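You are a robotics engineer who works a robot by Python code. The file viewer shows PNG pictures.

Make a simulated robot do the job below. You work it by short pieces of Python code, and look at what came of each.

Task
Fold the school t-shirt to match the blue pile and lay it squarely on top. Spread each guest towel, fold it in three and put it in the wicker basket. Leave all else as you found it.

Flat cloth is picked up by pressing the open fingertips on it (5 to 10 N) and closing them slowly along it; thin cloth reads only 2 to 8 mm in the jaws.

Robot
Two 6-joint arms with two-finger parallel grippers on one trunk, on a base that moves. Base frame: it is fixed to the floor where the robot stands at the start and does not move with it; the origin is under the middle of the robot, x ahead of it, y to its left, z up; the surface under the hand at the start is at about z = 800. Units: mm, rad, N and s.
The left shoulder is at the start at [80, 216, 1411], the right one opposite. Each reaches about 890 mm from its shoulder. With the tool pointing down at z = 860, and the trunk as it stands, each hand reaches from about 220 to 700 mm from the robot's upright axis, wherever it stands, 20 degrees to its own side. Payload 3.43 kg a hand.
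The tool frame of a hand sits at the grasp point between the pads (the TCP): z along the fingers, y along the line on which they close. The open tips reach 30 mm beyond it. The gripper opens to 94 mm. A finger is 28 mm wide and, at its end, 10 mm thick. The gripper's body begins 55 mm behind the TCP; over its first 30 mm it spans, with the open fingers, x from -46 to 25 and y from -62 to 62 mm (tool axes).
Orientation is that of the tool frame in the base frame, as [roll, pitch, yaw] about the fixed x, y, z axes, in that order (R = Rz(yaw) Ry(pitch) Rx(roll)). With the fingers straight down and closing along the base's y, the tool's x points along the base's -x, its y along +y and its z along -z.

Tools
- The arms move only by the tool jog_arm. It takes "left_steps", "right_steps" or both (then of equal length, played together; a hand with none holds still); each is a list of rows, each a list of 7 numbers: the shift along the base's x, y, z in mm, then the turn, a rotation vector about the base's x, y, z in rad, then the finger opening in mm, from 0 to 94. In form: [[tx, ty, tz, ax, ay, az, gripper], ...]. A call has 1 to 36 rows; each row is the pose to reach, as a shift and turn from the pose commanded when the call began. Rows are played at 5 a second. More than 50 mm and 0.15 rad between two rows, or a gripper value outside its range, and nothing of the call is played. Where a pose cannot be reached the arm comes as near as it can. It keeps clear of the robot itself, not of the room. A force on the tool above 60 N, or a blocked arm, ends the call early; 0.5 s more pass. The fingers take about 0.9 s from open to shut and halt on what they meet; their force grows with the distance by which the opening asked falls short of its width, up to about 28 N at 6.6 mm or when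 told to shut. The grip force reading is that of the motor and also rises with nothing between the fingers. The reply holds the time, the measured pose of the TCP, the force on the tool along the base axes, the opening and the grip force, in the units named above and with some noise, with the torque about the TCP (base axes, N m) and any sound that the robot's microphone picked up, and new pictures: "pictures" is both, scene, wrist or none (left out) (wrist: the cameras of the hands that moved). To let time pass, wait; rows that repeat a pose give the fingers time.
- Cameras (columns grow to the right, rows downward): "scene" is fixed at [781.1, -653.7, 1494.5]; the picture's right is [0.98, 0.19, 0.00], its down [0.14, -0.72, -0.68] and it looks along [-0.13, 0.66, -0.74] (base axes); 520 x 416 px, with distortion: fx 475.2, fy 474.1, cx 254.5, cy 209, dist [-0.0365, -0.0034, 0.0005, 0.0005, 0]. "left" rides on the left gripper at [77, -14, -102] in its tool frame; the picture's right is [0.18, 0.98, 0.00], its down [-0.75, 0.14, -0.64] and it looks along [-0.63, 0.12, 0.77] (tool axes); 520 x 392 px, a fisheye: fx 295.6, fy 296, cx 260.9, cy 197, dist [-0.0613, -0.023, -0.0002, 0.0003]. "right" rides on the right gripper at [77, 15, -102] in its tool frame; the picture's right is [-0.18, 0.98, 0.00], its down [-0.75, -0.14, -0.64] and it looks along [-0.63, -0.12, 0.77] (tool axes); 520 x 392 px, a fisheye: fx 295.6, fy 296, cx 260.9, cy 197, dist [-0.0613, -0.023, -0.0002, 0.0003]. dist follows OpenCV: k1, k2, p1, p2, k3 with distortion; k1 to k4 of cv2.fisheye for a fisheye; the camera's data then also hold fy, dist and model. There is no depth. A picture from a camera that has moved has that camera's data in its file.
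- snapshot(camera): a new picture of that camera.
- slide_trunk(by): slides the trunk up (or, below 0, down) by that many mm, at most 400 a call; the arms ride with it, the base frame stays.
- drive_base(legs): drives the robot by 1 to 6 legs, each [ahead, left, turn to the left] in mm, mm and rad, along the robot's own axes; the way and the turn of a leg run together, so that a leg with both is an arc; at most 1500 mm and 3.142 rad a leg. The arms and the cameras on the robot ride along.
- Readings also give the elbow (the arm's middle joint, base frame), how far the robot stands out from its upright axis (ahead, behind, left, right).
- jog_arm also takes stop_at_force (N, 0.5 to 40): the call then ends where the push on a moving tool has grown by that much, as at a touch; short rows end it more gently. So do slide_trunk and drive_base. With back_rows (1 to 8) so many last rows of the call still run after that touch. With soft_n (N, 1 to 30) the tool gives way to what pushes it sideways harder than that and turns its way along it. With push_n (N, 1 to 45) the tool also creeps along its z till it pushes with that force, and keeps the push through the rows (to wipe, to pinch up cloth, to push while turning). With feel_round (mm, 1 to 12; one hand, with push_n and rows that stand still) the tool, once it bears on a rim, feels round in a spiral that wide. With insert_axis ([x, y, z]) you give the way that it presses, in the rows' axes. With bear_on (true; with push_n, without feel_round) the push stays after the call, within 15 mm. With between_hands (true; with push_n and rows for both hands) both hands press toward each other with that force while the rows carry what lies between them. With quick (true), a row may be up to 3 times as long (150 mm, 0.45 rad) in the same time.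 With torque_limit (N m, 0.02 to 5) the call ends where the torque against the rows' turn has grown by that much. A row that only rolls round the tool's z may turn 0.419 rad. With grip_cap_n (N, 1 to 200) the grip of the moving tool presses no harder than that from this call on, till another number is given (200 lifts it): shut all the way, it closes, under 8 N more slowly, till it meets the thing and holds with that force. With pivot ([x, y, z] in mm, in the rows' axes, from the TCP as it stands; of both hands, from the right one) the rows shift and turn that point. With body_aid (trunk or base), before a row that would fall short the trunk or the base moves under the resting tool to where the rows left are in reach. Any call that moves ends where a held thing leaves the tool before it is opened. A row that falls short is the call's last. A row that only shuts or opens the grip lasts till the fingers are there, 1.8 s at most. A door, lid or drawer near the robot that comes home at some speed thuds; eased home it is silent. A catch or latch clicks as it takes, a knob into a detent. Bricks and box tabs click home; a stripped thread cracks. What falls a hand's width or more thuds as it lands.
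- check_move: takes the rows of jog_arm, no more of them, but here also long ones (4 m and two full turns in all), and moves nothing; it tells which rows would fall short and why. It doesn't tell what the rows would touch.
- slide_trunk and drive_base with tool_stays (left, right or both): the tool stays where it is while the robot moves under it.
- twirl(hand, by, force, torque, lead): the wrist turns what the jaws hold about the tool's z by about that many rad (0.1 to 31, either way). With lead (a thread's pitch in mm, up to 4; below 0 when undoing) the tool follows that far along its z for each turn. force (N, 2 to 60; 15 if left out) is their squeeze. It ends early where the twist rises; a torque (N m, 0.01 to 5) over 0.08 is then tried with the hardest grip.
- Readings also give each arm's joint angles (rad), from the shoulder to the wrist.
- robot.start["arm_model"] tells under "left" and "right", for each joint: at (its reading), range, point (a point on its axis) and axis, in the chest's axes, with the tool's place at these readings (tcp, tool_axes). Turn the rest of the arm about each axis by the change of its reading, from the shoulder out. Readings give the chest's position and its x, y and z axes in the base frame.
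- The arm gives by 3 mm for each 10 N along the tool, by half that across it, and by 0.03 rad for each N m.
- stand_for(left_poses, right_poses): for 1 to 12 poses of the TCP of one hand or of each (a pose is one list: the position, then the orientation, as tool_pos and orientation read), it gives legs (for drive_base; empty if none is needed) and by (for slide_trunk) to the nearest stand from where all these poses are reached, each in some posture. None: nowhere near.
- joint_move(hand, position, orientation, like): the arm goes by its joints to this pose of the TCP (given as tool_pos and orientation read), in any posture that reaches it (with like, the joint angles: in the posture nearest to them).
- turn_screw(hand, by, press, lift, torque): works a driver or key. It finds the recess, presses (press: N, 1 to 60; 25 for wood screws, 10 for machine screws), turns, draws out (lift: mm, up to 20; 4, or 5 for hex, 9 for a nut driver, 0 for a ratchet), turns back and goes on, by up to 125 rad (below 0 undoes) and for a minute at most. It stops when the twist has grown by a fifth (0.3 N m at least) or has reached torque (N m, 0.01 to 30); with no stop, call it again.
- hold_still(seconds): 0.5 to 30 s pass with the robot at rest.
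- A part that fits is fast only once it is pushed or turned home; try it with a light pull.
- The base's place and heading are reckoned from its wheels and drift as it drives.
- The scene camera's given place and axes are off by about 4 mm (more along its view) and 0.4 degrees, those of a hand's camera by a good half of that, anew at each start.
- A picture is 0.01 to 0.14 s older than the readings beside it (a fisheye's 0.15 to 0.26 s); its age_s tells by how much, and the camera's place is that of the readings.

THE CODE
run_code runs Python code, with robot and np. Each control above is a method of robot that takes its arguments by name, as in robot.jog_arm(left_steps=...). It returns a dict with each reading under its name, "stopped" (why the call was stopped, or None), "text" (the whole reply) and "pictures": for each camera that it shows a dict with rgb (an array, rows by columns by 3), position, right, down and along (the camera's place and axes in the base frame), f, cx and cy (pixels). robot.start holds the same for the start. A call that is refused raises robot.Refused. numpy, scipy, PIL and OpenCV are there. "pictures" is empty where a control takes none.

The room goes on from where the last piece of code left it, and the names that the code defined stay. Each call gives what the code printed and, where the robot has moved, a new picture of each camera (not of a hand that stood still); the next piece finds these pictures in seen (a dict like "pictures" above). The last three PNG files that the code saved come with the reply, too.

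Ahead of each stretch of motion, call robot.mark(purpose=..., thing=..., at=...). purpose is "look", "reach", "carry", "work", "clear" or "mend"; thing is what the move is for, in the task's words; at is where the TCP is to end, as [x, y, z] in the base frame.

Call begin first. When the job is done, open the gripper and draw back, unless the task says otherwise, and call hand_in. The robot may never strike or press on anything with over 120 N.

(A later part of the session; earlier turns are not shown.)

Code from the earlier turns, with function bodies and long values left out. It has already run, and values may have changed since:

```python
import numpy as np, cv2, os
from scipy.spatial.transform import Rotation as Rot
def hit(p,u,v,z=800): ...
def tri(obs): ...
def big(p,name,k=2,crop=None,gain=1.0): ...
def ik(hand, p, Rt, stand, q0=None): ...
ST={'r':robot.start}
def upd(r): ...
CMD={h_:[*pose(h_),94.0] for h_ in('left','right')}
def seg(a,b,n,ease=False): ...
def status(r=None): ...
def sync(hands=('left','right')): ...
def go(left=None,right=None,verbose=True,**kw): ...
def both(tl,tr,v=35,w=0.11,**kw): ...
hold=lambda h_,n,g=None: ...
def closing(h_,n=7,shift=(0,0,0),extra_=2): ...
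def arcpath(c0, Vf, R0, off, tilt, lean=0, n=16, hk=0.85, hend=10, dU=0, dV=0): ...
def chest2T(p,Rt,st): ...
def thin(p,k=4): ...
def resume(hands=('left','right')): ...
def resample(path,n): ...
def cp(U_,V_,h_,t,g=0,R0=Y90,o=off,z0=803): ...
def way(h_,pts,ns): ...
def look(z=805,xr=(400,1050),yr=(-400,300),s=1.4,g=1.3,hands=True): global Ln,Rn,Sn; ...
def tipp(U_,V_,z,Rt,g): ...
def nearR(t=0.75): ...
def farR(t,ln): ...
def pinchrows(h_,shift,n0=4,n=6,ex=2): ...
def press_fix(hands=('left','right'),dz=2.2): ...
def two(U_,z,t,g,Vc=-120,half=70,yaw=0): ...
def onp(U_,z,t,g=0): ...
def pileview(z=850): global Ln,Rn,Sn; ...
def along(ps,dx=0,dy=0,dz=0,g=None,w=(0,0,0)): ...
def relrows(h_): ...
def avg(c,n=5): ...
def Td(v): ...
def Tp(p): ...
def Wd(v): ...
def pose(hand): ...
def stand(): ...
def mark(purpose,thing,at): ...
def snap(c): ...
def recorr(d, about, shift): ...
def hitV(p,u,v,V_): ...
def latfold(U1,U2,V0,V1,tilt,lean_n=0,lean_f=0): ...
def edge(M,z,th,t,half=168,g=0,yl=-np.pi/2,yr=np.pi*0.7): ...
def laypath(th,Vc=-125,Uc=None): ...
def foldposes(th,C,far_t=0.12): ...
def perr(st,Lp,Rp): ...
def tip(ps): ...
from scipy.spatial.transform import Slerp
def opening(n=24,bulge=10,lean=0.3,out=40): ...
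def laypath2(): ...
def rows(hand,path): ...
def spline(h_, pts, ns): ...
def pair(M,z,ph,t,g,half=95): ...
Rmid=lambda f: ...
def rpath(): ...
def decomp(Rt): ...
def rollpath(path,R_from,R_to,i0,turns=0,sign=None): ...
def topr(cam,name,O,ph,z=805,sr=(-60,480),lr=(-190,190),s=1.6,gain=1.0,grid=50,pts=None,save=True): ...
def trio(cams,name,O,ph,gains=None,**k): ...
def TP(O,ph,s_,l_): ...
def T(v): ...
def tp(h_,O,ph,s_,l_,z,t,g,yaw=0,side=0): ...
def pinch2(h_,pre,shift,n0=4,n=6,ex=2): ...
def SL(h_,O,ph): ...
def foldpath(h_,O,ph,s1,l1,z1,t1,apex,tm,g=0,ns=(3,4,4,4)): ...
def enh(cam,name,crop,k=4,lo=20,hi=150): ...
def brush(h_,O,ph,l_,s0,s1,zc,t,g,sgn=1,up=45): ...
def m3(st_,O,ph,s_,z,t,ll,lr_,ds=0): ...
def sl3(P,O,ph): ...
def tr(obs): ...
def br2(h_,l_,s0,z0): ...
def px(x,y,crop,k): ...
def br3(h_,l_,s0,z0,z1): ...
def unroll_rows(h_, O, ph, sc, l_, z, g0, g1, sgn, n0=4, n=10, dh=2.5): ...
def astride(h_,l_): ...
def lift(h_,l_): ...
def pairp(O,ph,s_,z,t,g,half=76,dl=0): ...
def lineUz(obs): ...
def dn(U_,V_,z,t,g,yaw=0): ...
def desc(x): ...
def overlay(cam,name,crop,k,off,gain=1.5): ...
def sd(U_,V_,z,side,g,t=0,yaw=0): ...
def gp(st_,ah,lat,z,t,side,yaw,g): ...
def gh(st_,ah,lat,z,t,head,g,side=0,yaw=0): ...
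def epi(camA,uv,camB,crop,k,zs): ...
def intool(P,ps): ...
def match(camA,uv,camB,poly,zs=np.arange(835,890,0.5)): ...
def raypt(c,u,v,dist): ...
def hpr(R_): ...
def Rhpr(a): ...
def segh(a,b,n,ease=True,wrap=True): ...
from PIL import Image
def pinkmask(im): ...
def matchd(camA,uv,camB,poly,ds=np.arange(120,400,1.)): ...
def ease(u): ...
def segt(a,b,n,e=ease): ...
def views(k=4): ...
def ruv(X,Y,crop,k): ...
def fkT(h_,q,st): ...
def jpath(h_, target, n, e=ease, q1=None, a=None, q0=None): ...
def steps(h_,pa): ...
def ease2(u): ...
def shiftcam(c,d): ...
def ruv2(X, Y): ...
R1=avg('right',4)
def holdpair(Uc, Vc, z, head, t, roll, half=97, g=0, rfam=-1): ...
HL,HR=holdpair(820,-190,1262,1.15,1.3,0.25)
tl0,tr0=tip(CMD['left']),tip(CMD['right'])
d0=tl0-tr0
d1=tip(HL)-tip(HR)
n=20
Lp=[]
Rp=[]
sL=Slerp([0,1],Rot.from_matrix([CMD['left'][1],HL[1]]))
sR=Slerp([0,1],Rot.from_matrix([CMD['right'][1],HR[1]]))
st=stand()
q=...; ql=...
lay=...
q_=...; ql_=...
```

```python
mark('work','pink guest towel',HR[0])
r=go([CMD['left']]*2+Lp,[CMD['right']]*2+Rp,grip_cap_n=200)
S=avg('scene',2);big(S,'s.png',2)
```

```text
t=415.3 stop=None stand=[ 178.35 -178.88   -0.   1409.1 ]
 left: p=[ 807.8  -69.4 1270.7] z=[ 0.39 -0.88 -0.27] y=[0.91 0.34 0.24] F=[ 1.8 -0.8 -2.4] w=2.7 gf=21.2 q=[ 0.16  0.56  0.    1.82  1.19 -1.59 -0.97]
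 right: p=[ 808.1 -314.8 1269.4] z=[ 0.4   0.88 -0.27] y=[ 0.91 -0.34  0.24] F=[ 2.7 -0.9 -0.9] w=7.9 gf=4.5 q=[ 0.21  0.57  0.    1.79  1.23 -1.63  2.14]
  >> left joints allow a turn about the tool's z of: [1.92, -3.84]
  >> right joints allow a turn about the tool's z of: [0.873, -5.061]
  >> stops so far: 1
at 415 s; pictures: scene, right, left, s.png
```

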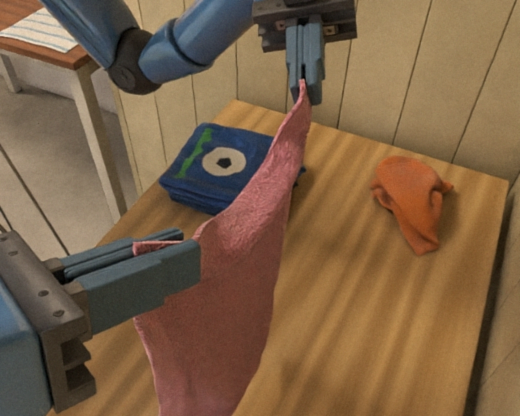

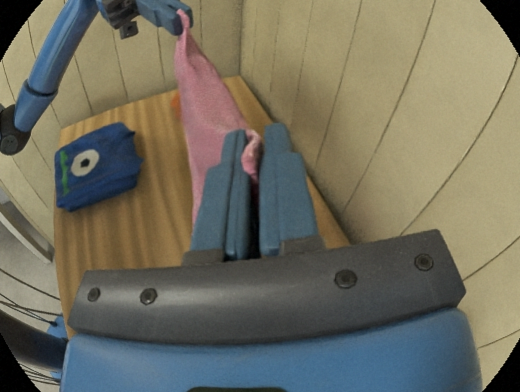

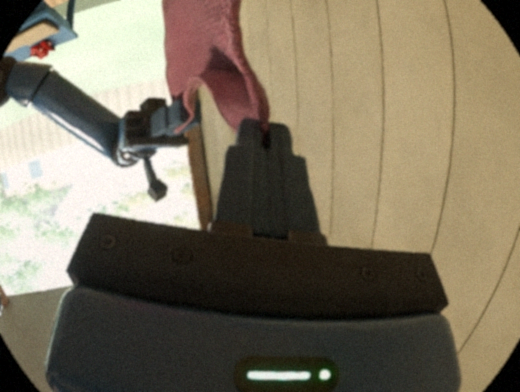

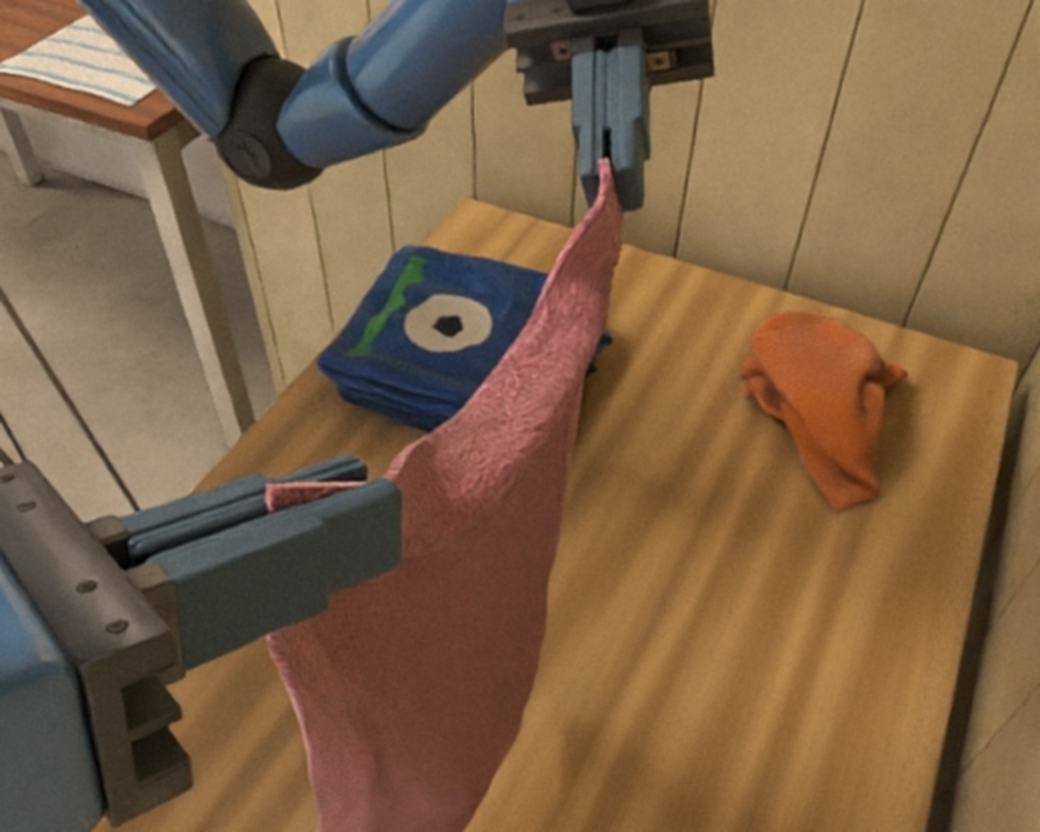

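```python
Vc=-185
lay=[holdpair(897,Vc,1262,1.1,1.35,0.25,half=101),holdpair(850,Vc,1195,1.1,1.25,0.4,half=102),holdpair(745,Vc,1065,1.12,1.1,0.75,half=103),holdpair(610,Vc,925,1.15,0.92,1.05,half=103),holdpair(520,Vc,852,1.2,0.82,1.2,half=104),holdpair(468,Vc,828,1.25,0.8,1.27,half=104)]
ns=[6,4,6,7,5,4]
Lp=spline('left',[a for a,b in lay],ns);Rp=spline('right',[b for a,b in lay],ns)
print(steps('left',Lp),steps('right',Rp),len(Lp))
print(robot.check_move(left_steps=rows('left',Lp),right_steps=rows('right',Rp))['text'])
print(rows('right',Rp)[-1])
print([round(float(np.linalg.norm(tip(a)-tip(b)))) for a,b in zip(Lp,Rp)])
```

```text
(np.float64(28.6), 0.065) (np.float64(28.6), 0.065) 32
right hand would fall short: row 31, 32 (row 31: the arm would meet the robot's body; short by 8.0 mm and 0.017 rad; no clear posture reaches the last pose from here; it does with the base -71.0 mm ahead and 71.0 to the left; it does with the tool turned by [-0.175, 0.175, 0.052] rad about the base axes; with body_aid the robot looks for a place from which the rows are in reach)
[-335.4784731295221, 88.67673553030386, -421.1237635783225, -0.8930517375361509, -0.4665950527222234, 0.6038491833758782, 0.0]
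[196, 198, 199, 201, 202, 202, 202, 203, 203, 204, 204, 204, 205, 205, 206, 206, 206, 206, 206, 206, 205, 206, 206, 206, 207, 207, 207, 208, 208, 208, 208, 208]
at 418 s; pictures: scene
```

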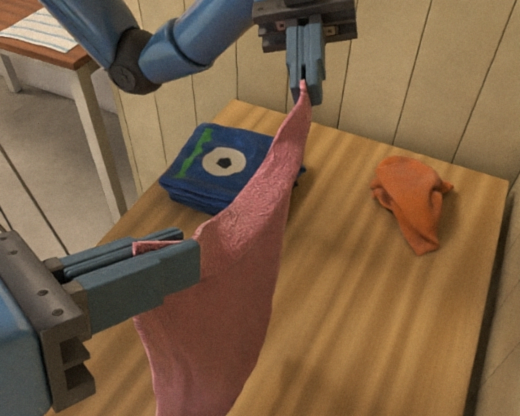

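```python
def laytry(Ue,Vc,head,t,roll,Us=905,verbose=True):
    k=(Us-Ue)/(897-468)
    U_=lambda u:Ue+(u-468)*k
    lay=[holdpair(Us,Vc,1262,1.1,1.35,0.25,half=101),holdpair(U_(850),Vc,1195,1.1,1.25,0.4,half=102),holdpair(U_(745),Vc,1065,1.15,1.1,0.75,half=103),holdpair(U_(610),Vc,925,(1.15+head)/2,0.92,roll-0.25,half=103),holdpair(U_(520),Vc,852,head-0.03,t+0.02,roll-0.08,half=104),holdpair(Ue,Vc,828,head,t,roll,half=104)]
    Lp=spline('left',[a for a,b in lay],ns);Rp=spline('right',[b for a,b in lay],ns)
    wl,wr=holdpair(Ue+5,Vc,845,head,t,roll,half=160,g=36)
    tx=robot.check_move(left_steps=rows('left',Lp+seg(Lp[-1],wl,3)),right_steps=rows('right',Rp+seg(Rp[-1],wr,3)))['text']
    if verbose:print(Ue,Vc,head,t,roll,tx[:150])
    return Lp,Rp
for a in [(468,-185,1.45,0.8,1.45),(480,-185,1.25,0.8,1.27),(480,-185,1.45,0.8,1.45),(475,-200,1.45,0.85,1.4),(490,-185,1.4,0.8,1.4)]: laytry(*a)
```

```text
468 -185 1.45 0.8 1.45 left hand would fall short: row 29, 30, 31, 32, 33, 34, 35 (row 29: joint 6 at its end (1 is at the shoulder); short by 6.0 mm and 0.017 rad; the last
480 -185 1.25 0.8 1.27 left hand would fall short: row 34, 35 (row 34: the arm would meet the robot's body; short by 20.0 mm and 0.0 rad; no clear posture reaches the last p
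480 -185 1.45 0.8 1.45 left hand would fall short: row 30, 31, 32, 33, 34, 35 (row 30: joint 6 at its end (1 is at the shoulder); short by 16.0 mm and 0.035 rad; the last po
475 -200 1.45 0.85 1.4 left hand would fall short: row 30, 31, 32, 33, 34, 35 (row 30: joint 6 at its end (1 is at the shoulder); short by 4.0 mm and 0.017 rad; the last pos
490 -185 1.4 0.8 1.4 left hand would fall short: row 32, 33, 34, 35 (row 32: joint 6 at its end (1 is at the shoulder); short by 13.0 mm and 0.035 rad; another posture of
at 418 s; pictures: scene
```

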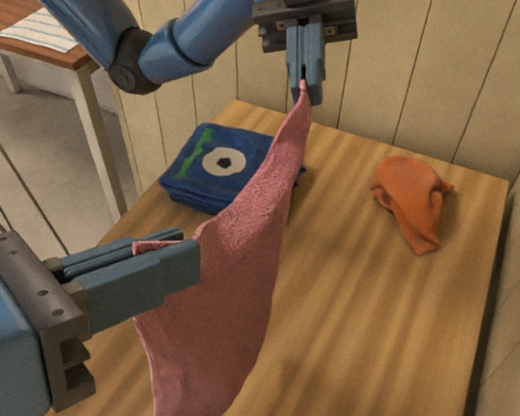

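```python
def laytry(Ue,Vc,head,t,roll,Us=925,out=(12,155,850)):
    k=(Us-Ue)/(897-468)
    U_=lambda u:Ue+(u-468)*k
    lay=[holdpair(Us,Vc,1262,1.1,1.35,0.25,half=101),holdpair(U_(850),Vc,1195,1.1,1.25,0.4,half=102),holdpair(U_(745),Vc,1065,1.15,1.1,0.75,half=103),holdpair(U_(610),Vc,925,(1.15+head)/2,0.92,roll-0.25,half=103),holdpair(U_(520),Vc,852,head-0.03,t+0.02,roll-0.08,half=104),holdpair(Ue,Vc,828,head,t,roll,half=104)]
    Lp=spline('left',[a for a,b in lay],ns);Rp=spline('right',[b for a,b in lay],ns)
    wl,wr=holdpair(Ue+out[0],Vc,out[2],head,t-0.15,roll,half=out[1],g=36)
    tx=robot.check_move(left_steps=rows('left',Lp+seg(Lp[-1],wl,3)),right_steps=rows('right',Rp+seg(Rp[-1],wr,3)))['text']
    print(Ue,Vc,head,t,roll,tx[:150])
    return Lp,Rp
for a in [(485,-180,1.3,0.78,1.22),(495,-180,1.3,0.78,1.22),(505,-180,1.3,0.78,1.25)]: laytry(*a)
```

```text
485 -180 1.3 0.78 1.22 every row is in reach
495 -180 1.3 0.78 1.22 every row is in reach
505 -180 1.3 0.78 1.25 every row is in reach
at 418 s; pictures: scene
```

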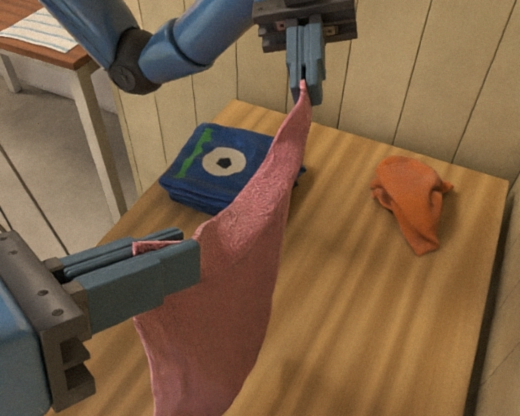

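```python
Lp,Rp=laytry(485,-180,1.3,0.78,1.22,Us=918)
mark('work','pink guest towel',Rp[-1][0])
r=go(Lp,Rp)
S=avg('scene',3);Lc=avg('left',3);Rc=avg('right',3)
big(S,'s.png',2)
trio([S,Lc,Rc],'t.png',(485,-180),0,sr=(-60,480),lr=(-190,190),s=1.1,z=806)
```

```text
485 -180 1.3 0.78 1.22 every row is in reach
t=425.3 stop=None stand=[ 178.25 -178.9    -0.   1409.1 ]
 left: p=[479.  -58.6 849.6] z=[ 0.19 -0.68 -0.71] y=[ 0.51 -0.55  0.66] F=[ 1.6 -0.4  1.7] w=2.7 gf=21.1 q=[ 0.23 -0.46  0.    1.92  0.79 -1.46 -2.84]
 right: p=[ 478.7 -305.6  849.2] z=[ 0.19  0.67 -0.71] y=[0.51 0.55 0.66] F=[ 1.6 -1.1  0. ] w=7.9 gf=4.4 q=[ 0.28 -0.45  0.    1.92  0.78 -1.5   0.26]
  >> left joints allow a turn about the tool's z of: [0.175, -5.76]
  >> right joints allow a turn about the tool's z of: [2.618, -3.142]
  >> stops so far: 1
at 425 s; pictures: scene, right, left, s.png, t.png
```

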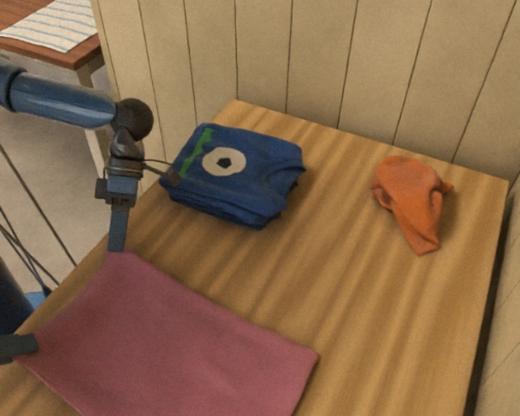

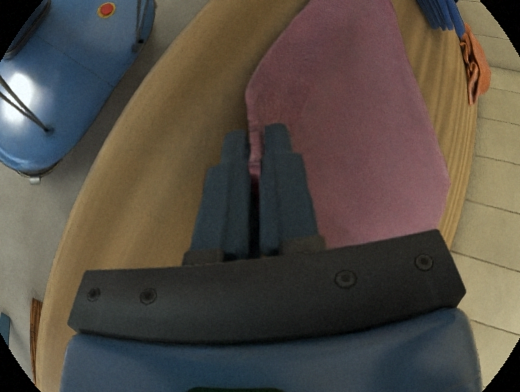

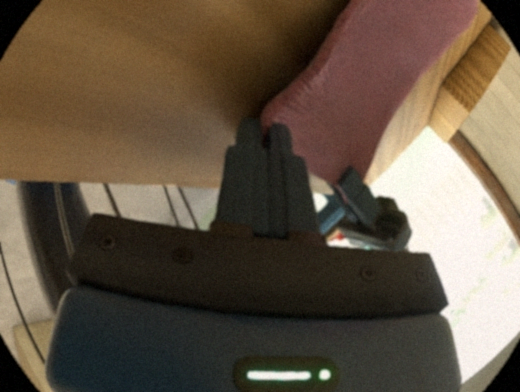

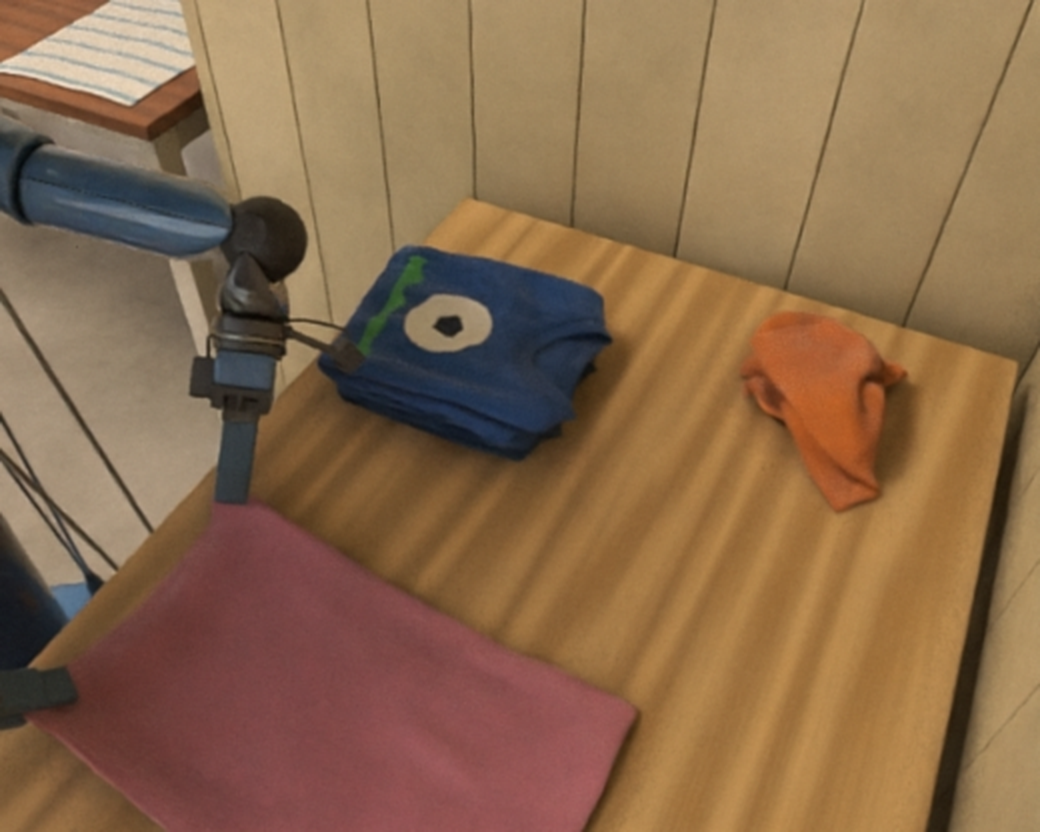

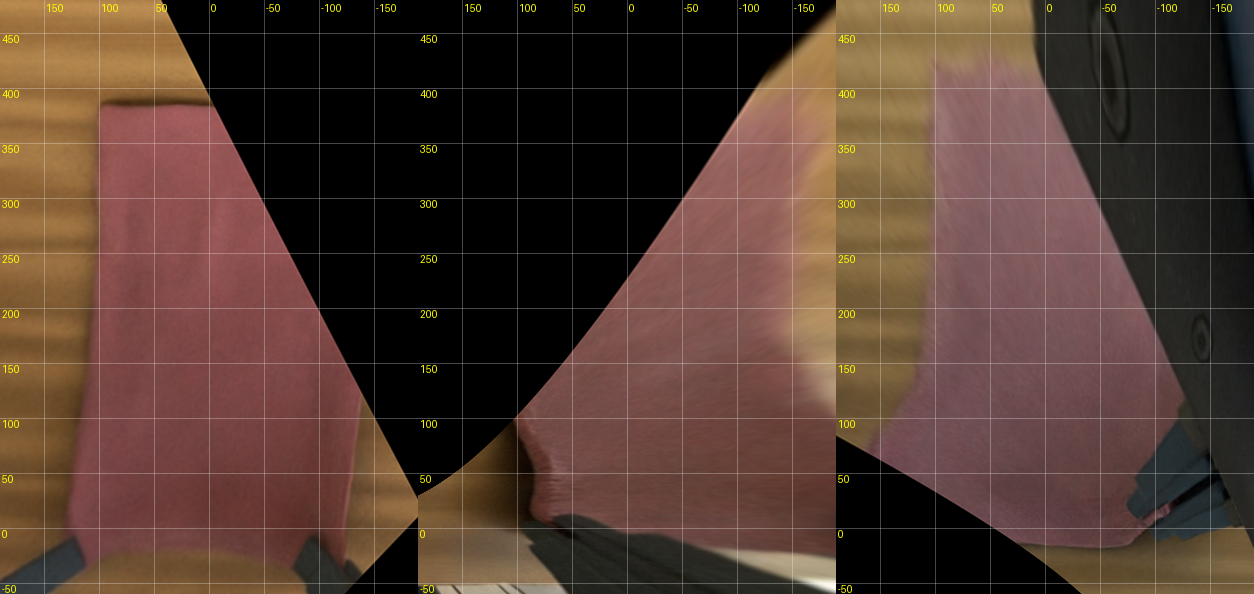

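```python
st=stand();O=(470,-198);ph=0
ql=np.array([0,0,0,1.5,0,-1.2,-1.5]);
for ch in (1409,1360,1320,1280):
    s_=(st[0],st[1],st[2],ch)
    for nm,s1,z,t in (('far',370,811,0.1),('far',370,811,0.2),('near',33,811,0.0),('near',33,811,0.15),('apex',130,930,0.2),('strad',135,811,-0.14),('strad',135,811,0.0)):
        a,b=pairp(O,ph,s1,z,t,44,half=85)
        qa,ea,_=ik('left',a[0],a[1],s_,np.array([0,0,0,1.5,0,-1.2,-1.5]));qb,eb,_=ik('right',b[0],b[1],s_,np.array([0,0,0,1.5,0,-1.2,-1.5]))
        print(ch,nm,t,qa.round(2),round(ea,1),qb.round(2),round(eb,1))
```

```text
1409 far 0.1 [-0.26  0.85  0.    0.33 -0.03 -1.09 -1.3 ] 0.0 [-0.2   0.76  0.    0.51 -0.02 -1.18 -1.37] 0.0
1409 far 0.2 [-0.27  0.67  0.    0.68 -0.06 -1.16 -1.28] 0.0 [-0.21  0.63  0.    0.75 -0.04 -1.19 -1.35] 0.0
1409 near 0.0 [-0.55 -0.19  0.    1.88  0.   -1.69 -1.02] 0.0 [-0.43 -0.24  0.    1.92  0.   -1.68 -1.14] 0.0
1409 near 0.15 [-0.62 -0.27  0.    1.94 -0.09 -1.54 -0.95] 0.0 [-0.49 -0.33  0.    1.98 -0.07 -1.52 -1.08] 0.0
1409 apex 0.2 [-0.47 -0.01  0.    2.07 -0.09 -1.87 -1.14] 0.0 [-0.36 -0.05  0.    2.11 -0.07 -1.87 -1.24] 0.0
1409 strad -0.14 [-0.37  0.14  0.    1.51  0.05 -1.78 -1.19] 0.0 [-0.29  0.11  0.    1.55  0.04 -1.79 -1.28] 0.0
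1409 strad 0.0 [-0.4   0.06  0.    1.62  0.   -1.68 -1.16] 0.0 [-0.31  0.02  0.    1.66  0.   -1.68 -1.26] 0.0
1360 far 0.1 [-0.26  0.71  0.    0.77 -0.03 -1.39 -1.31] 0.0 [-0.2   0.68  0.    0.84 -0.02 -1.41 -1.37] 0.0
1360 far 0.2 [-0.27  0.61  0.    0.94 -0.05 -1.36 -1.29] 0.0 [-0.21  0.58  0.    0.99 -0.04 -1.38 -1.36] 0.0
1360 near 0.0 [-0.55 -0.18  0.    2.02  0.   -1.84 -1.02] 0.0 [-0.43 -0.23  0.    2.06  0.   -1.83 -1.14] 0.0
1360 near 0.15 [-0.62 -0.27  0.    2.09 -0.09 -1.7  -0.97] 0.0 [-0.49 -0.32  0.    2.13 -0.07 -1.68 -1.09] 0.0
1360 apex 0.2 [-0.47  0.03  0.    2.17 -0.1  -2.01 -1.15] 4.0 [-0.36 -0.    0.    2.21 -0.08 -2.01 -1.25] 3.6
1360 strad -0.14 [-0.37  0.15  0.    1.65  0.05 -1.93 -1.18] 0.0 [-0.29  0.12  0.    1.69  0.04 -1.94 -1.27] 0.0
1360 strad 0.0 [-0.4   0.07  0.    1.76  0.   -1.83 -1.16] 0.0 [-0.31  0.03  0.    1.8   0.   -1.83 -1.26] 0.0
1320 far 0.1 [-0.26  0.69  0.    0.94 -0.03 -1.53 -1.31] 0.0 [-0.2   0.66  0.    0.99 -0.02 -1.55 -1.37] 0.0
1320 far 0.2 [-0.27  0.6   0.    1.08 -0.05 -1.49 -1.3 ] 0.0 [-0.21  0.57  0.    1.13 -0.04 -1.51 -1.37] 0.0
1320 near 0.0 [-0.55 -0.16  0.    2.13  0.   -1.97 -1.02] 0.0 [-0.43 -0.2   0.    2.17  0.   -1.97 -1.14] 0.0
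1320 near 0.15 [-0.62 -0.24  0.    2.2  -0.09 -1.83 -0.98] 0.0 [-0.49 -0.3   0.    2.24 -0.07 -1.81 -1.1 ] 0.0
1320 apex 0.2 [-0.47  0.03  0.    2.26 -0.11 -2.01 -1.16] 25.2 [-0.36 -0.    0.    2.31 -0.08 -2.01 -1.26] 24.9
1320 strad -0.14 [-0.37  0.15  0.    1.76  0.06 -2.01 -1.17] 9.1 [-0.29  0.11  0.    1.81  0.04 -2.01 -1.27] 11.6
1320 strad 0.0 [-0.4   0.09  0.    1.86  0.   -1.95 -1.16] 0.0 [-0.31  0.06  0.    1.9   0.   -1.96 -1.26] 0.0
1280 far 0.1 [-0.26  0.69  0.    1.07 -0.03 -1.66 -1.31] 0.0 [-0.2   0.66  0.    1.11 -0.02 -1.68 -1.38] 0.0
1280 far 0.2 [-0.27  0.61  0.    1.19 -0.05 -1.61 -1.31] 0.0 [-0.21  0.58  0.    1.24 -0.04 -1.63 -1.37] 0.0
1280 near 0.0 [-0.55 -0.17  0.    2.24  0.   -2.01 -1.02] 15.7 [-0.43 -0.21  0.    2.28  0.   -2.01 -1.14] 14.9
1280 near 0.15 [-0.62 -0.2   0.    2.29 -0.09 -1.97 -0.99] 0.0 [-0.49 -0.26  0.    2.34 -0.08 -1.95 -1.12] 0.0
1280 apex 0.2 [-0.47  0.04  0.    2.35 -0.12 -2.01 -1.17] 46.3 [-0.37 -0.    0.    2.39 -0.09 -2.01 -1.27] 46.0
1280 strad -0.14 [-0.37  0.12  0.    1.88  0.06 -2.01 -1.17] 32.7 [-0.29  0.09  0.    1.93  0.05 -2.01 -1.26] 34.9
1280 strad 0.0 [-0.4   0.09  0.    1.97  0.   -2.01 -1.16] 12.4 [-0.31  0.06  0.    2.01  0.   -2.01 -1.26] 13.7
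at 425 s; pictures: none, as the robot has not moved
```

```python
o1=holdpair(485,-180,830,1.3,0.78,1.22,half=105,g=36)
o2=holdpair(490,-180,838,1.3,0.76,1.2,half=140,g=38)
o3=holdpair(505,-180,875,1.25,0.62,1.12,half=163,g=40)
lk=pairp(O,0,325,925,0.28,44,half=88)
P={}
for i,h_ in enumerate(('left','right')):
    a=seg(CMD[h_],o1[i],3)+[o1[i]]+seg(o1[i],o2[i],3)+seg(o2[i],o3[i],2)
    b=segt(o3[i],lk[i],14,e=ease2)
    for j,p in enumerate(b): p[0]=p[0]+np.array([0,0,22])*np.sin(np.pi*(j+1)/14)
    P[h_]=a+b
print(steps('left',P['left']),steps('right',P['right']))
tx=robot.check_move(left_steps=rows('left',P['left']),right_steps=rows('right',P['right']))['text'];print(tx)
if tx.startswith('every'):
    mark('clear','pink guest towel',o3[1][0])
    r=go(P['left'][:9],P['right'][:9],verbose=False)
    mark('reach','pink guest towel',lk[1][0])
    r=go(P['left'][9:],P['right'][9:])
    S=avg('scene',3);Lc=avg('left',3);Rc=avg('right',3)
    big(S,'s.png',2)
    trio([S,Lc,Rc],'t.png',O,0,sr=(-60,480),lr=(-190,190),s=1.2,z=806)
```

```text
(np.float64(28.0), 0.093) (np.float64(27.3), 0.22)
left hand would fall short: row 7 (row 7: the arm would meet the robot's body; short by 6.0 mm and 0.0 rad; another posture of the arm reaches the last pose; with body_aid the robot looks for a place from which the rows are in reach)
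right hand would fall short: row 6, 7, 8, 9 (row 6: the arm would meet the robot's body; short by 4.0 mm and 0.0 rad; another posture of the arm reaches the last pose; with body_aid the robot looks for a place from which the rows are in reach)
at 425 s; pictures: scene
```

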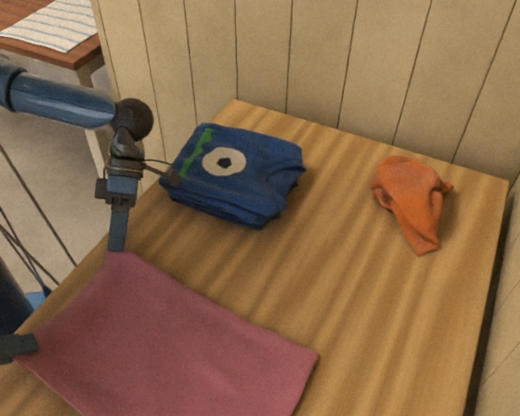

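```python
o2=holdpair(491,-180,839,1.3,0.64,1.22,half=138,g=38)
o3=holdpair(510,-180,875,1.35,0.48,1.25,half=158,g=40)
P={}
for i,h_ in enumerate(('left','right')):
    a=seg(CMD[h_],o1[i],3)+[o1[i]]+segt(o1[i],o2[i],3,e=lambda u:u)+segt(o2[i],o3[i],2,e=lambda u:u)
    b=segt(o3[i],lk[i],20,e=lambda u:0.75*u+0.25*(0.5-0.5*np.cos(np.pi*u)))
    for j,p in enumerate(b): p[0]=p[0]+np.array([0,0,22])*np.sin(np.pi*(j+1)/20)
    P[h_]=a+b
print(steps('left',P['left']),steps('right',P['right']))
tx=robot.check_move(left_steps=rows('left',P['left']),right_steps=rows('right',P['right']))['text'];print(tx)
if tx.startswith('every') and steps('right',P['right'])[1]<0.149:
    mark('clear','pink guest towel',o3[1][0])
    r=go(P['left'][:9],P['right'][:9],verbose=False)
    mark('reach','pink guest towel',lk[1][0])
    r=go(P['left'][9:],P['right'][9:])
    S=avg('scene',3);Lc=avg('left',3);Rc=avg('right',3)
    big(S,'s.png',2)
    trio([S,Lc,Rc],'t.png',O,0,sr=(-60,480),lr=(-190,190),s=1.2,z=806)
```

```text
(np.float64(23.5), 0.089) (np.float64(23.5), 0.126)
every row is in reach
t=432.9 stop=None stand=[ 178.35 -178.88   -0.   1409.1 ]
 left: p=[ 785.9 -113.2  954.3] z=[ 0.28  0.   -0.96] y=[ 0.96 -0.    0.28] F=[ 1.1 -0.9  1.7] w=44.7 gf=0.0 q=[-0.31  0.4   0.    1.47 -0.09 -1.61 -1.27]
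 right: p=[ 786.3 -287.8  953.3] z=[ 0.27  0.   -0.96] y=[-0.96 -0.   -0.27] F=[-0.8 -0.3  0. ] w=41.9 gf=0.1 q=[-0.22  0.38  0.    1.52 -0.06 -1.62 -1.37]
  >> left joints allow a turn about the tool's z of: [1.745, -4.189]
  >> right joints allow a turn about the tool's z of: [4.363, -1.571]
  >> stops so far: 1
at 433 s; pictures: scene, right, left, s.png, t.png
```

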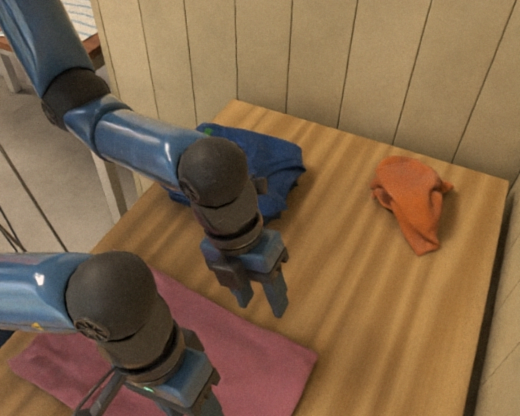

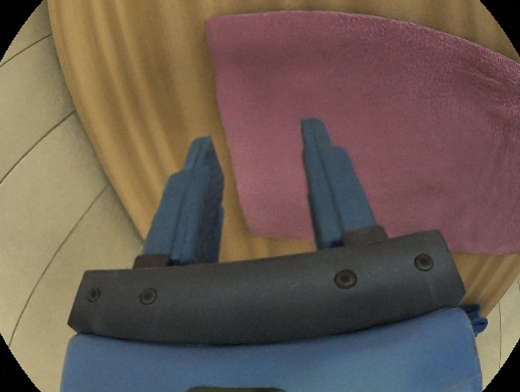

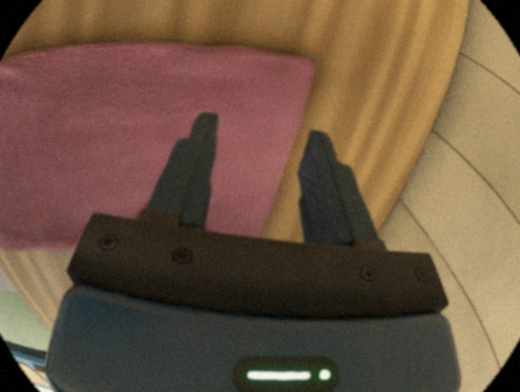

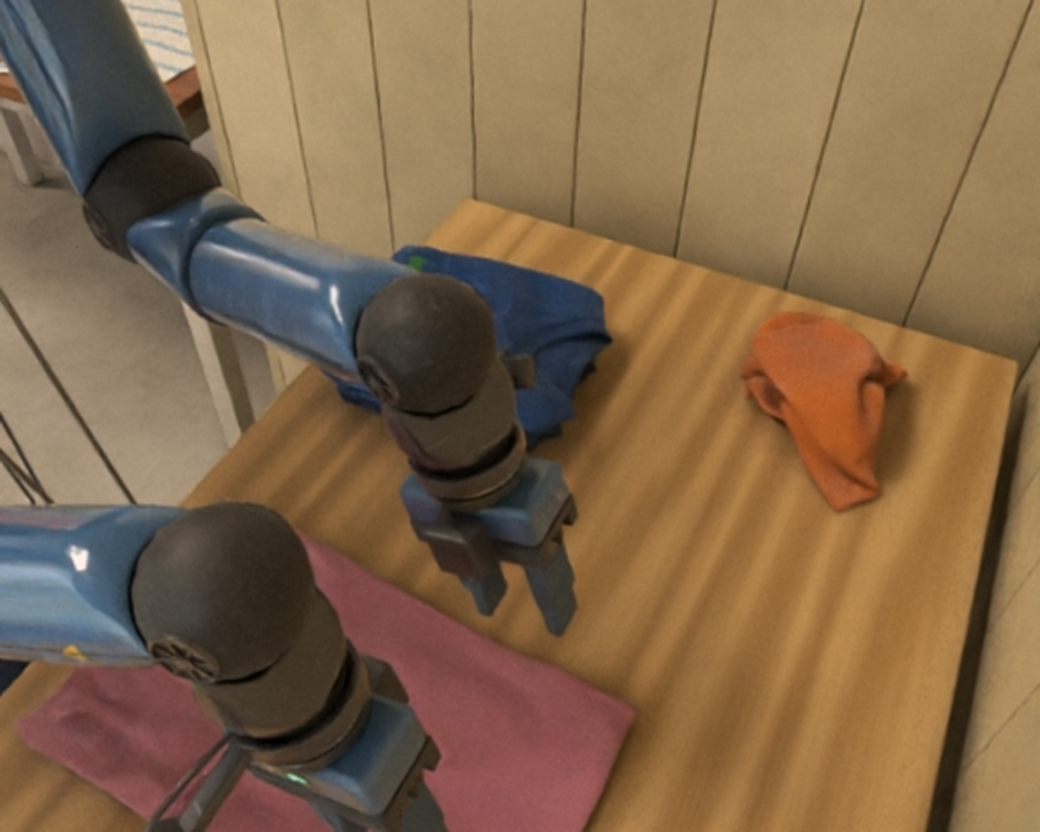

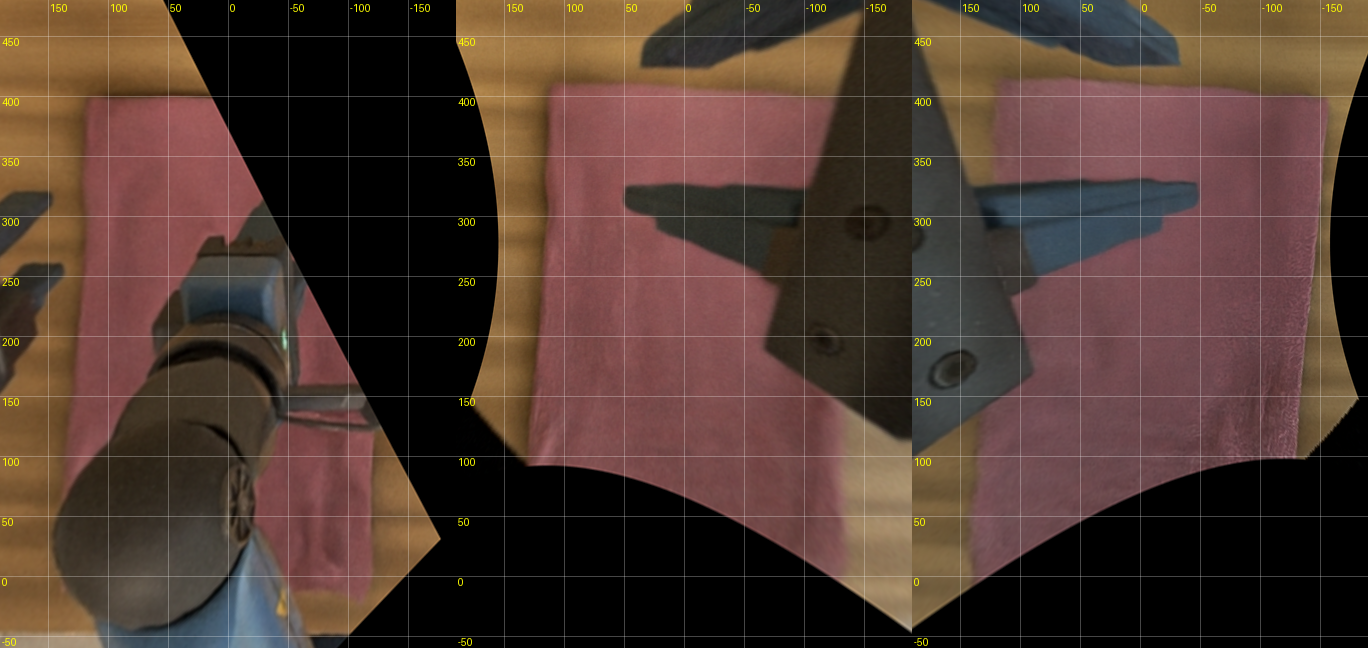

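```python
print(tri([(Lc,315,61),(Rc,250,233)]))
O=(470,-193);ph=-0.058
for c,uv in ((Lc,(315,61)),(Rc,(207,19)),(Rc,(250,233)),(Lc,(265,232))): print(sl3(hit(c,*uv,808),O,ph))
```

```text
(array([878.58656224, -86.87350921, 809.49714795]), [2.1341458152216495, 2.13414581522159])
[400.1 129.5 808. ]
[ 402.9 -137.8  808. ]
[404.9 132.8 808. ]
[409.4 -96.4 808. ]
at 433 s; pictures: none, as the robot has not moved
```

```python
O=tuple(TP(O,ph,0,-4));print(O)
a,b=pairp(O,ph,370,812,0,44,half=88)
mark('reach','pink guest towel',b[0])
r=upd(robot.slide_trunk(by=-45));sync()
for h_ in CMD: CMD[h_][2]=44
m1=pairp(O,ph,366,835,0.04,44,half=88)
Lp=spline('left',[m1[0],a],[4,3]);Rp=spline('right',[m1[1],b],[4,3])
tx=robot.check_move(left_steps=rows('left',Lp),right_steps=rows('right',Rp))['text'];print(tx)
assert tx.startswith('every')
r=go(Lp,Rp)
sdir=np.array([np.cos(ph),np.sin(ph),0])
mark('work','pink guest towel',b[0]-20*sdir)
r=go(pinch2('left',[0,0,0],-20*sdir,n0=6),pinch2('right',[0,0,0],-20*sdir,n0=6),push_n=7)
press_fix()
```

```text
(np.float64(469.76813005278984), np.float64(-196.9932738858712))
every row is in reach
t=436.1 stop=None stand=[ 178.35 -178.88   -0.   1364.  ]
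 left: p=[ 843.8 -131.1  841.1] z=[ 0. -0. -1.] y=[ 1.   -0.06  0.  ] F=[ 2.2 -1.1  0.8] w=44.7 gf=0.0 q=[-0.28  0.98  0.    0.23  0.   -1.21 -1.34]
 right: p=[ 833.8 -306.9  841.8] z=[ 0.01 -0.   -1.  ] y=[-1.    0.06 -0.01] F=[-0.5 -0.5  0.1] w=41.9 gf=0.0 q=[-0.15  0.72  0.    0.75 -0.   -1.47 -1.36]
  >> left joints allow a turn about the tool's z of: [1.571, -4.363]
  >> right joints allow a turn about the tool's z of: [4.363, -1.571]
  >> stops so far: 1
t=436.8 stop=None stand=[ 178.35 -178.88   -0.   1364.  ]
 left: p=[ 842.9 -130.5  839.5] z=[-0.  0. -1.] y=[ 1.   -0.06 -0.  ] F=[ 2.  -1.3  1.1] w=44.7 gf=0.1 q=[-0.28  0.98  0.    0.23  0.   -1.21 -1.34]
 right: p=[ 834.2 -306.8  838.9] z=[ 0. -0. -1.] y=[-1.    0.06 -0.  ] F=[-0.2  0.4  0.1] w=41.9 gf=0.1 q=[-0.15  0.72  0.    0.74 -0.   -1.45 -1.36]
  >> left hand out of reach, approached as far as the arm can: row 1 (row 1: the arm is stretched; short by 0.0 mm and 0.0 rad)
  >> left joints allow a turn about the tool's z of: [0.0, -0.175]
  >> right joints allow a turn about the tool's z of: [4.363, -1.571]
  >> stops so far: 1
at 437 s; pictures: scene, right, left
```

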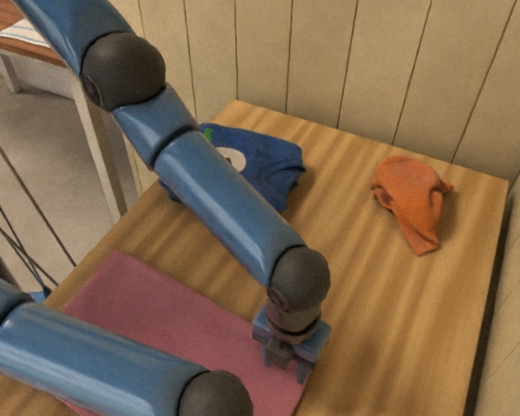

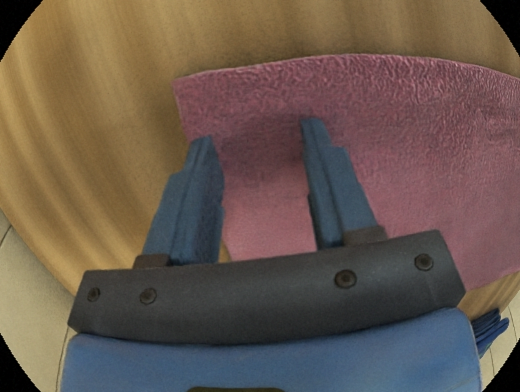

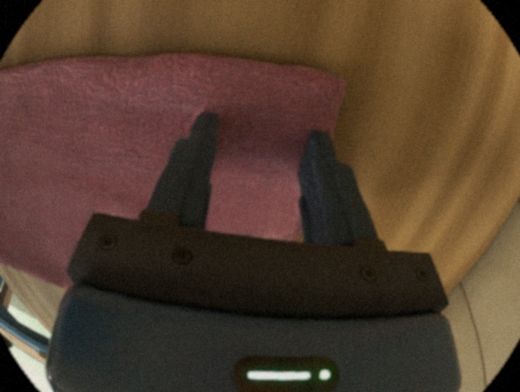

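```python
r=upd(robot.slide_trunk(by=-22,tool_stays='both'));sync();status()
for h_ in CMD: CMD[h_][2]=44
r=go(pinch2('left',[0,0,0],-20*sdir,n0=6),pinch2('right',[0,0,0],-20*sdir,n0=6),push_n=7)
press_fix()
print(SL('left',O,ph),SL('right',O,ph))
```

```text
t=439.6 stop=None stand=[ 178.35 -178.88   -0.   1343.8 ]
 left: p=[ 844.3 -130.4  838.9] z=[ 0. -0. -1.] y=[ 1.   -0.06  0.  ] F=[ 2.2 -1.2  0.7] w=44.7 gf=0.0 q=[-0.28  0.86  0.    0.53  0.   -1.39 -1.34]
 right: p=[ 834.5 -306.9  838.8] z=[ 0.01 -0.   -1.  ] y=[-1.    0.06 -0.01] F=[ 0.2  0.3 -0.3] w=41.9 gf=0.0 q=[-0.15  0.7   0.    0.83 -0.   -1.53 -1.36]
t=442.6 stop=None stand=[ 178.35 -178.88   -0.   1343.9 ]
 left: p=[ 825.2 -129.6  834.5] z=[ 0.   -0.01 -1.  ] y=[ 1.   -0.06  0.  ] F=[ 3.9 -0.8  6.7] w=6.0 gf=6.3 q=[-0.28  0.75  0.    0.73  0.   -1.48 -1.34]
 right: p=[ 815.9 -305.   834.2] z=[ 0.01 -0.   -1.  ] y=[-1.    0.06 -0.01] F=[ 2.6 -0.7  7.4] w=6.3 gf=5.1 q=[-0.16  0.63  0.    0.95 -0.   -1.57 -1.36]
  >> left joints allow a turn about the tool's z of: [1.571, -4.189]
  >> right joints allow a turn about the tool's z of: [4.363, -1.571]
  >> stops so far: 1
[351.08335914  87.63868882 802.3009967 ] [352.06467534 -87.77660009 802.00069975]
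at 443 s; pictures: scene, right, left
```

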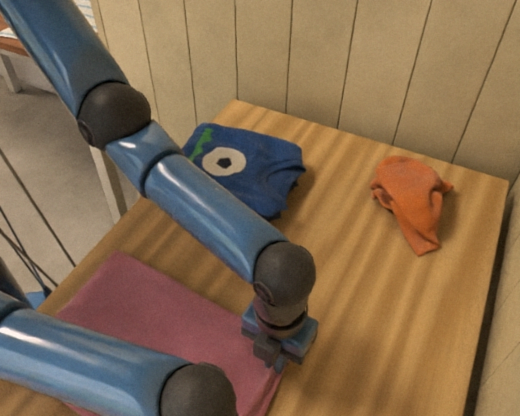

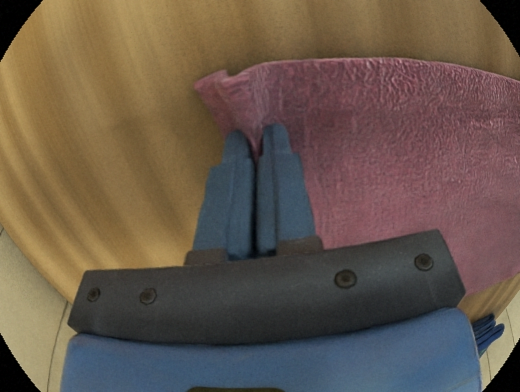

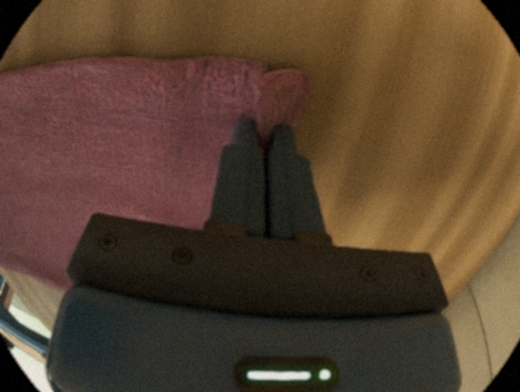

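```python
Lp=foldpath('left',O,ph,221,88,823,0.08,872,0.2);Rp=foldpath('right',O,ph,221,-88,823,0.08,872,0.2)
print([sl3(tip(p),O,ph) for p in Lp[::2]])
tx=robot.check_move(left_steps=rows('left',Lp),right_steps=rows('right',Rp))['text'];print(tx)
assert tx.startswith('every')
mark('work','pink guest towel',Rp[-1][0])
r=go(Lp,Rp)
def look3(O,ph,z=812,sr=(-60,420),s=1.2,k=3):
    S=avg('scene',k);Lc=avg('left',k);Rc=avg('right',k)
    trio([S,Lc,Rc],'t.png',O,ph,sr=sr,lr=(-190,190),s=s,z=z,gains=[1.1,1.2,1.1]);return S,Lc,Rc
S,Lc,Rc=look3(O,ph)
```

```text
[array([346.7,  87.7, 816.7]), array([332.9,  87.7, 840.6]), array([310.9,  87.8, 861.1]), array([286.,  88., 872.]), array([263.2,  88. , 863.9]), array([244.4,  88. , 850. ]), array([230.9,  88. , 837.1]), array([221.,  88., 823.])]
every row is in reach
t=446.1 stop=None stand=[ 178.35 -178.88   -0.   1343.8 ]
 left: p=[ 691.4 -121.4  851.4] z=[ 0.08 -0.   -1.  ] y=[ 1.   -0.05  0.08] F=[ 0.4 -2.   1.5] w=5.7 gf=4.9 q=[-0.37  0.26  0.    1.6  -0.03 -1.78 -1.26]
 right: p=[ 681.2 -298.   851.2] z=[ 0.08 -0.   -1.  ] y=[-1.    0.06 -0.08] F=[0.7 1.1 1.7] w=5.8 gf=4.2 q=[-0.23  0.18  0.    1.7  -0.02 -1.81 -1.29]
  >> left joints allow a turn about the tool's z of: [1.745, -4.189]
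  >> right joints allow a turn about the tool's z of: [4.189, -1.571]
  >> stops so far: 1
at 446 s; pictures: scene, right, left, t.png
```

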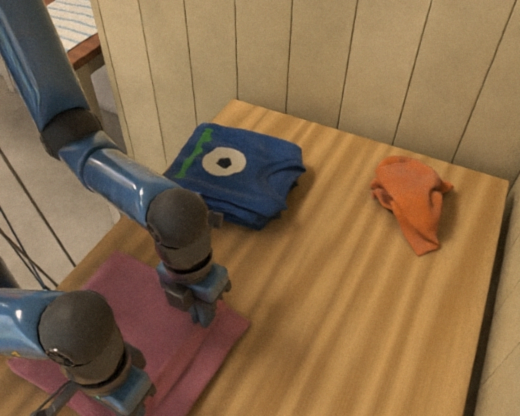

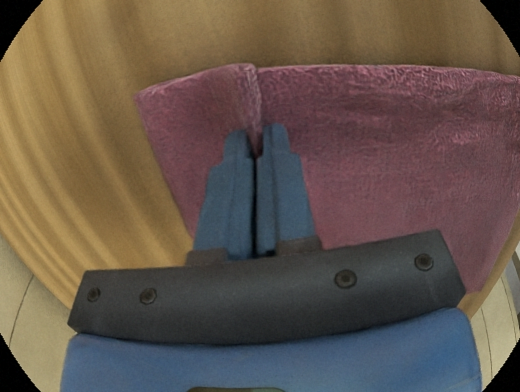

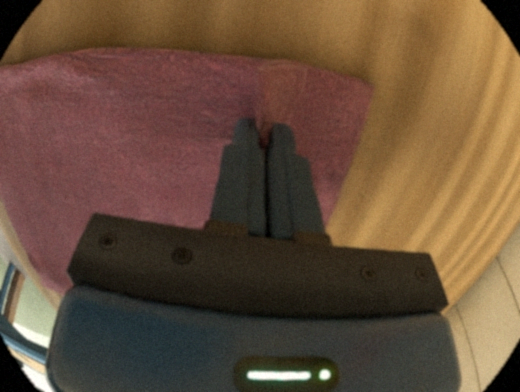

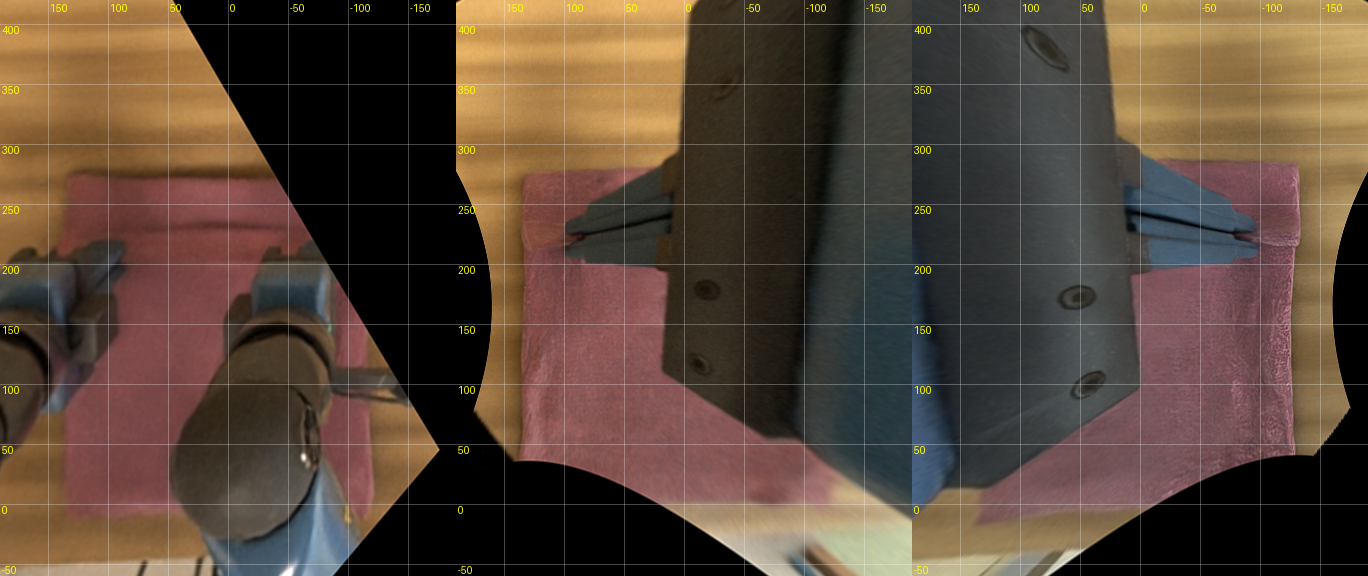

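```python
def brushpair(O,ph,s0,s1,zc,t,g,sgn,half=88,end=None):
    out={}
    for h_,l_ in (('left',half),('right',-half)):
        out[h_]=spline(h_,[tp(h_,O,ph,s0,l_,zc+7,t*0.4,g),tp(h_,O,ph,s0+sgn*4,l_,zc,t,g),tp(h_,O,ph,s1,l_,zc,t,g),tp(h_,O,ph,s1+sgn*14,l_,zc+30,0.02,g)],[4,2,9,3])
    return out['left'],out['right']
Lp,Rp=brushpair(O,ph,221,110,818,-0.12,56,-1)
print(robot.check_move(left_steps=rows('left',Lp),right_steps=rows('right',Rp))['text'])
```

```text
every row is in reach
at 446 s; pictures: scene
```

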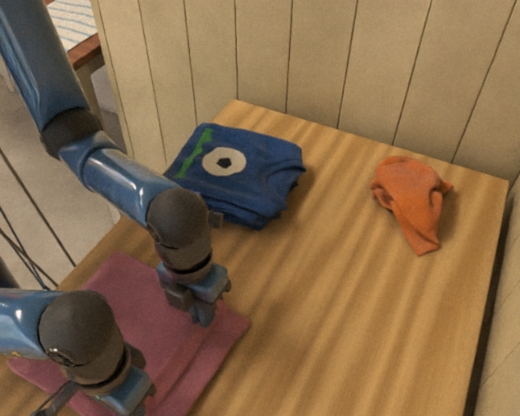

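```python
mark('work','pink guest towel',Rp[-1][0])
print([sl3(tip(p),O,ph) for p in Lp])
r=go(Lp[:13],Rp[:13])
S,Lc,Rc=look3(O,ph,sr=(-40,330),s=1.25)
```

```text
[array([221.9,  88. , 824.1]), array([222.1,  88. , 824.7]), array([221.8,  88. , 824.9]), array([221.,  88., 825.]), array([219.4,  88. , 821.5]), array([217.,  88., 818.]), array([212.9,  88. , 818. ]), array([204.4,  88. , 818. ]), array([192.4,  88. , 818. ]), array([178.1,  88. , 818. ]), array([162.6,  88. , 818. ]), array([146.9,  88. , 818. ]), array([132.2,  88. , 818. ]), array([119.5,  88. , 818. ]), array([110.,  88., 818.]), array([104.3,  88. , 822.9]), array([ 99.7,  88. , 834.6]), array([ 96.,  88., 848.])]
t=449.6 stop=None stand=[ 178.35 -178.88   -0.   1343.8 ]
 left: p=[ 608.7 -116.5  845.7] z=[-0.12  0.01 -0.99] y=[ 0.99 -0.05 -0.12] F=[ 2.7 -1.4  1. ] w=56.4 gf=0.0 q=[-0.4   0.15  0.    1.72  0.04 -1.99 -1.21]
 right: p=[ 598.1 -293.1  845.3] z=[-0.12  0.   -0.99] y=[-0.99  0.06  0.12] F=[0.1 0.2 0.6] w=56.2 gf=0.2 q=[-0.27  0.07  0.    1.82  0.04 -2.   -1.23]
  >> left joints allow a turn about the tool's z of: [1.745, -4.189]
  >> right joints allow a turn about the tool's z of: [4.189, -1.745]
  >> stops so far: 1
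at 450 s; pictures: scene, right, left, t.png
```

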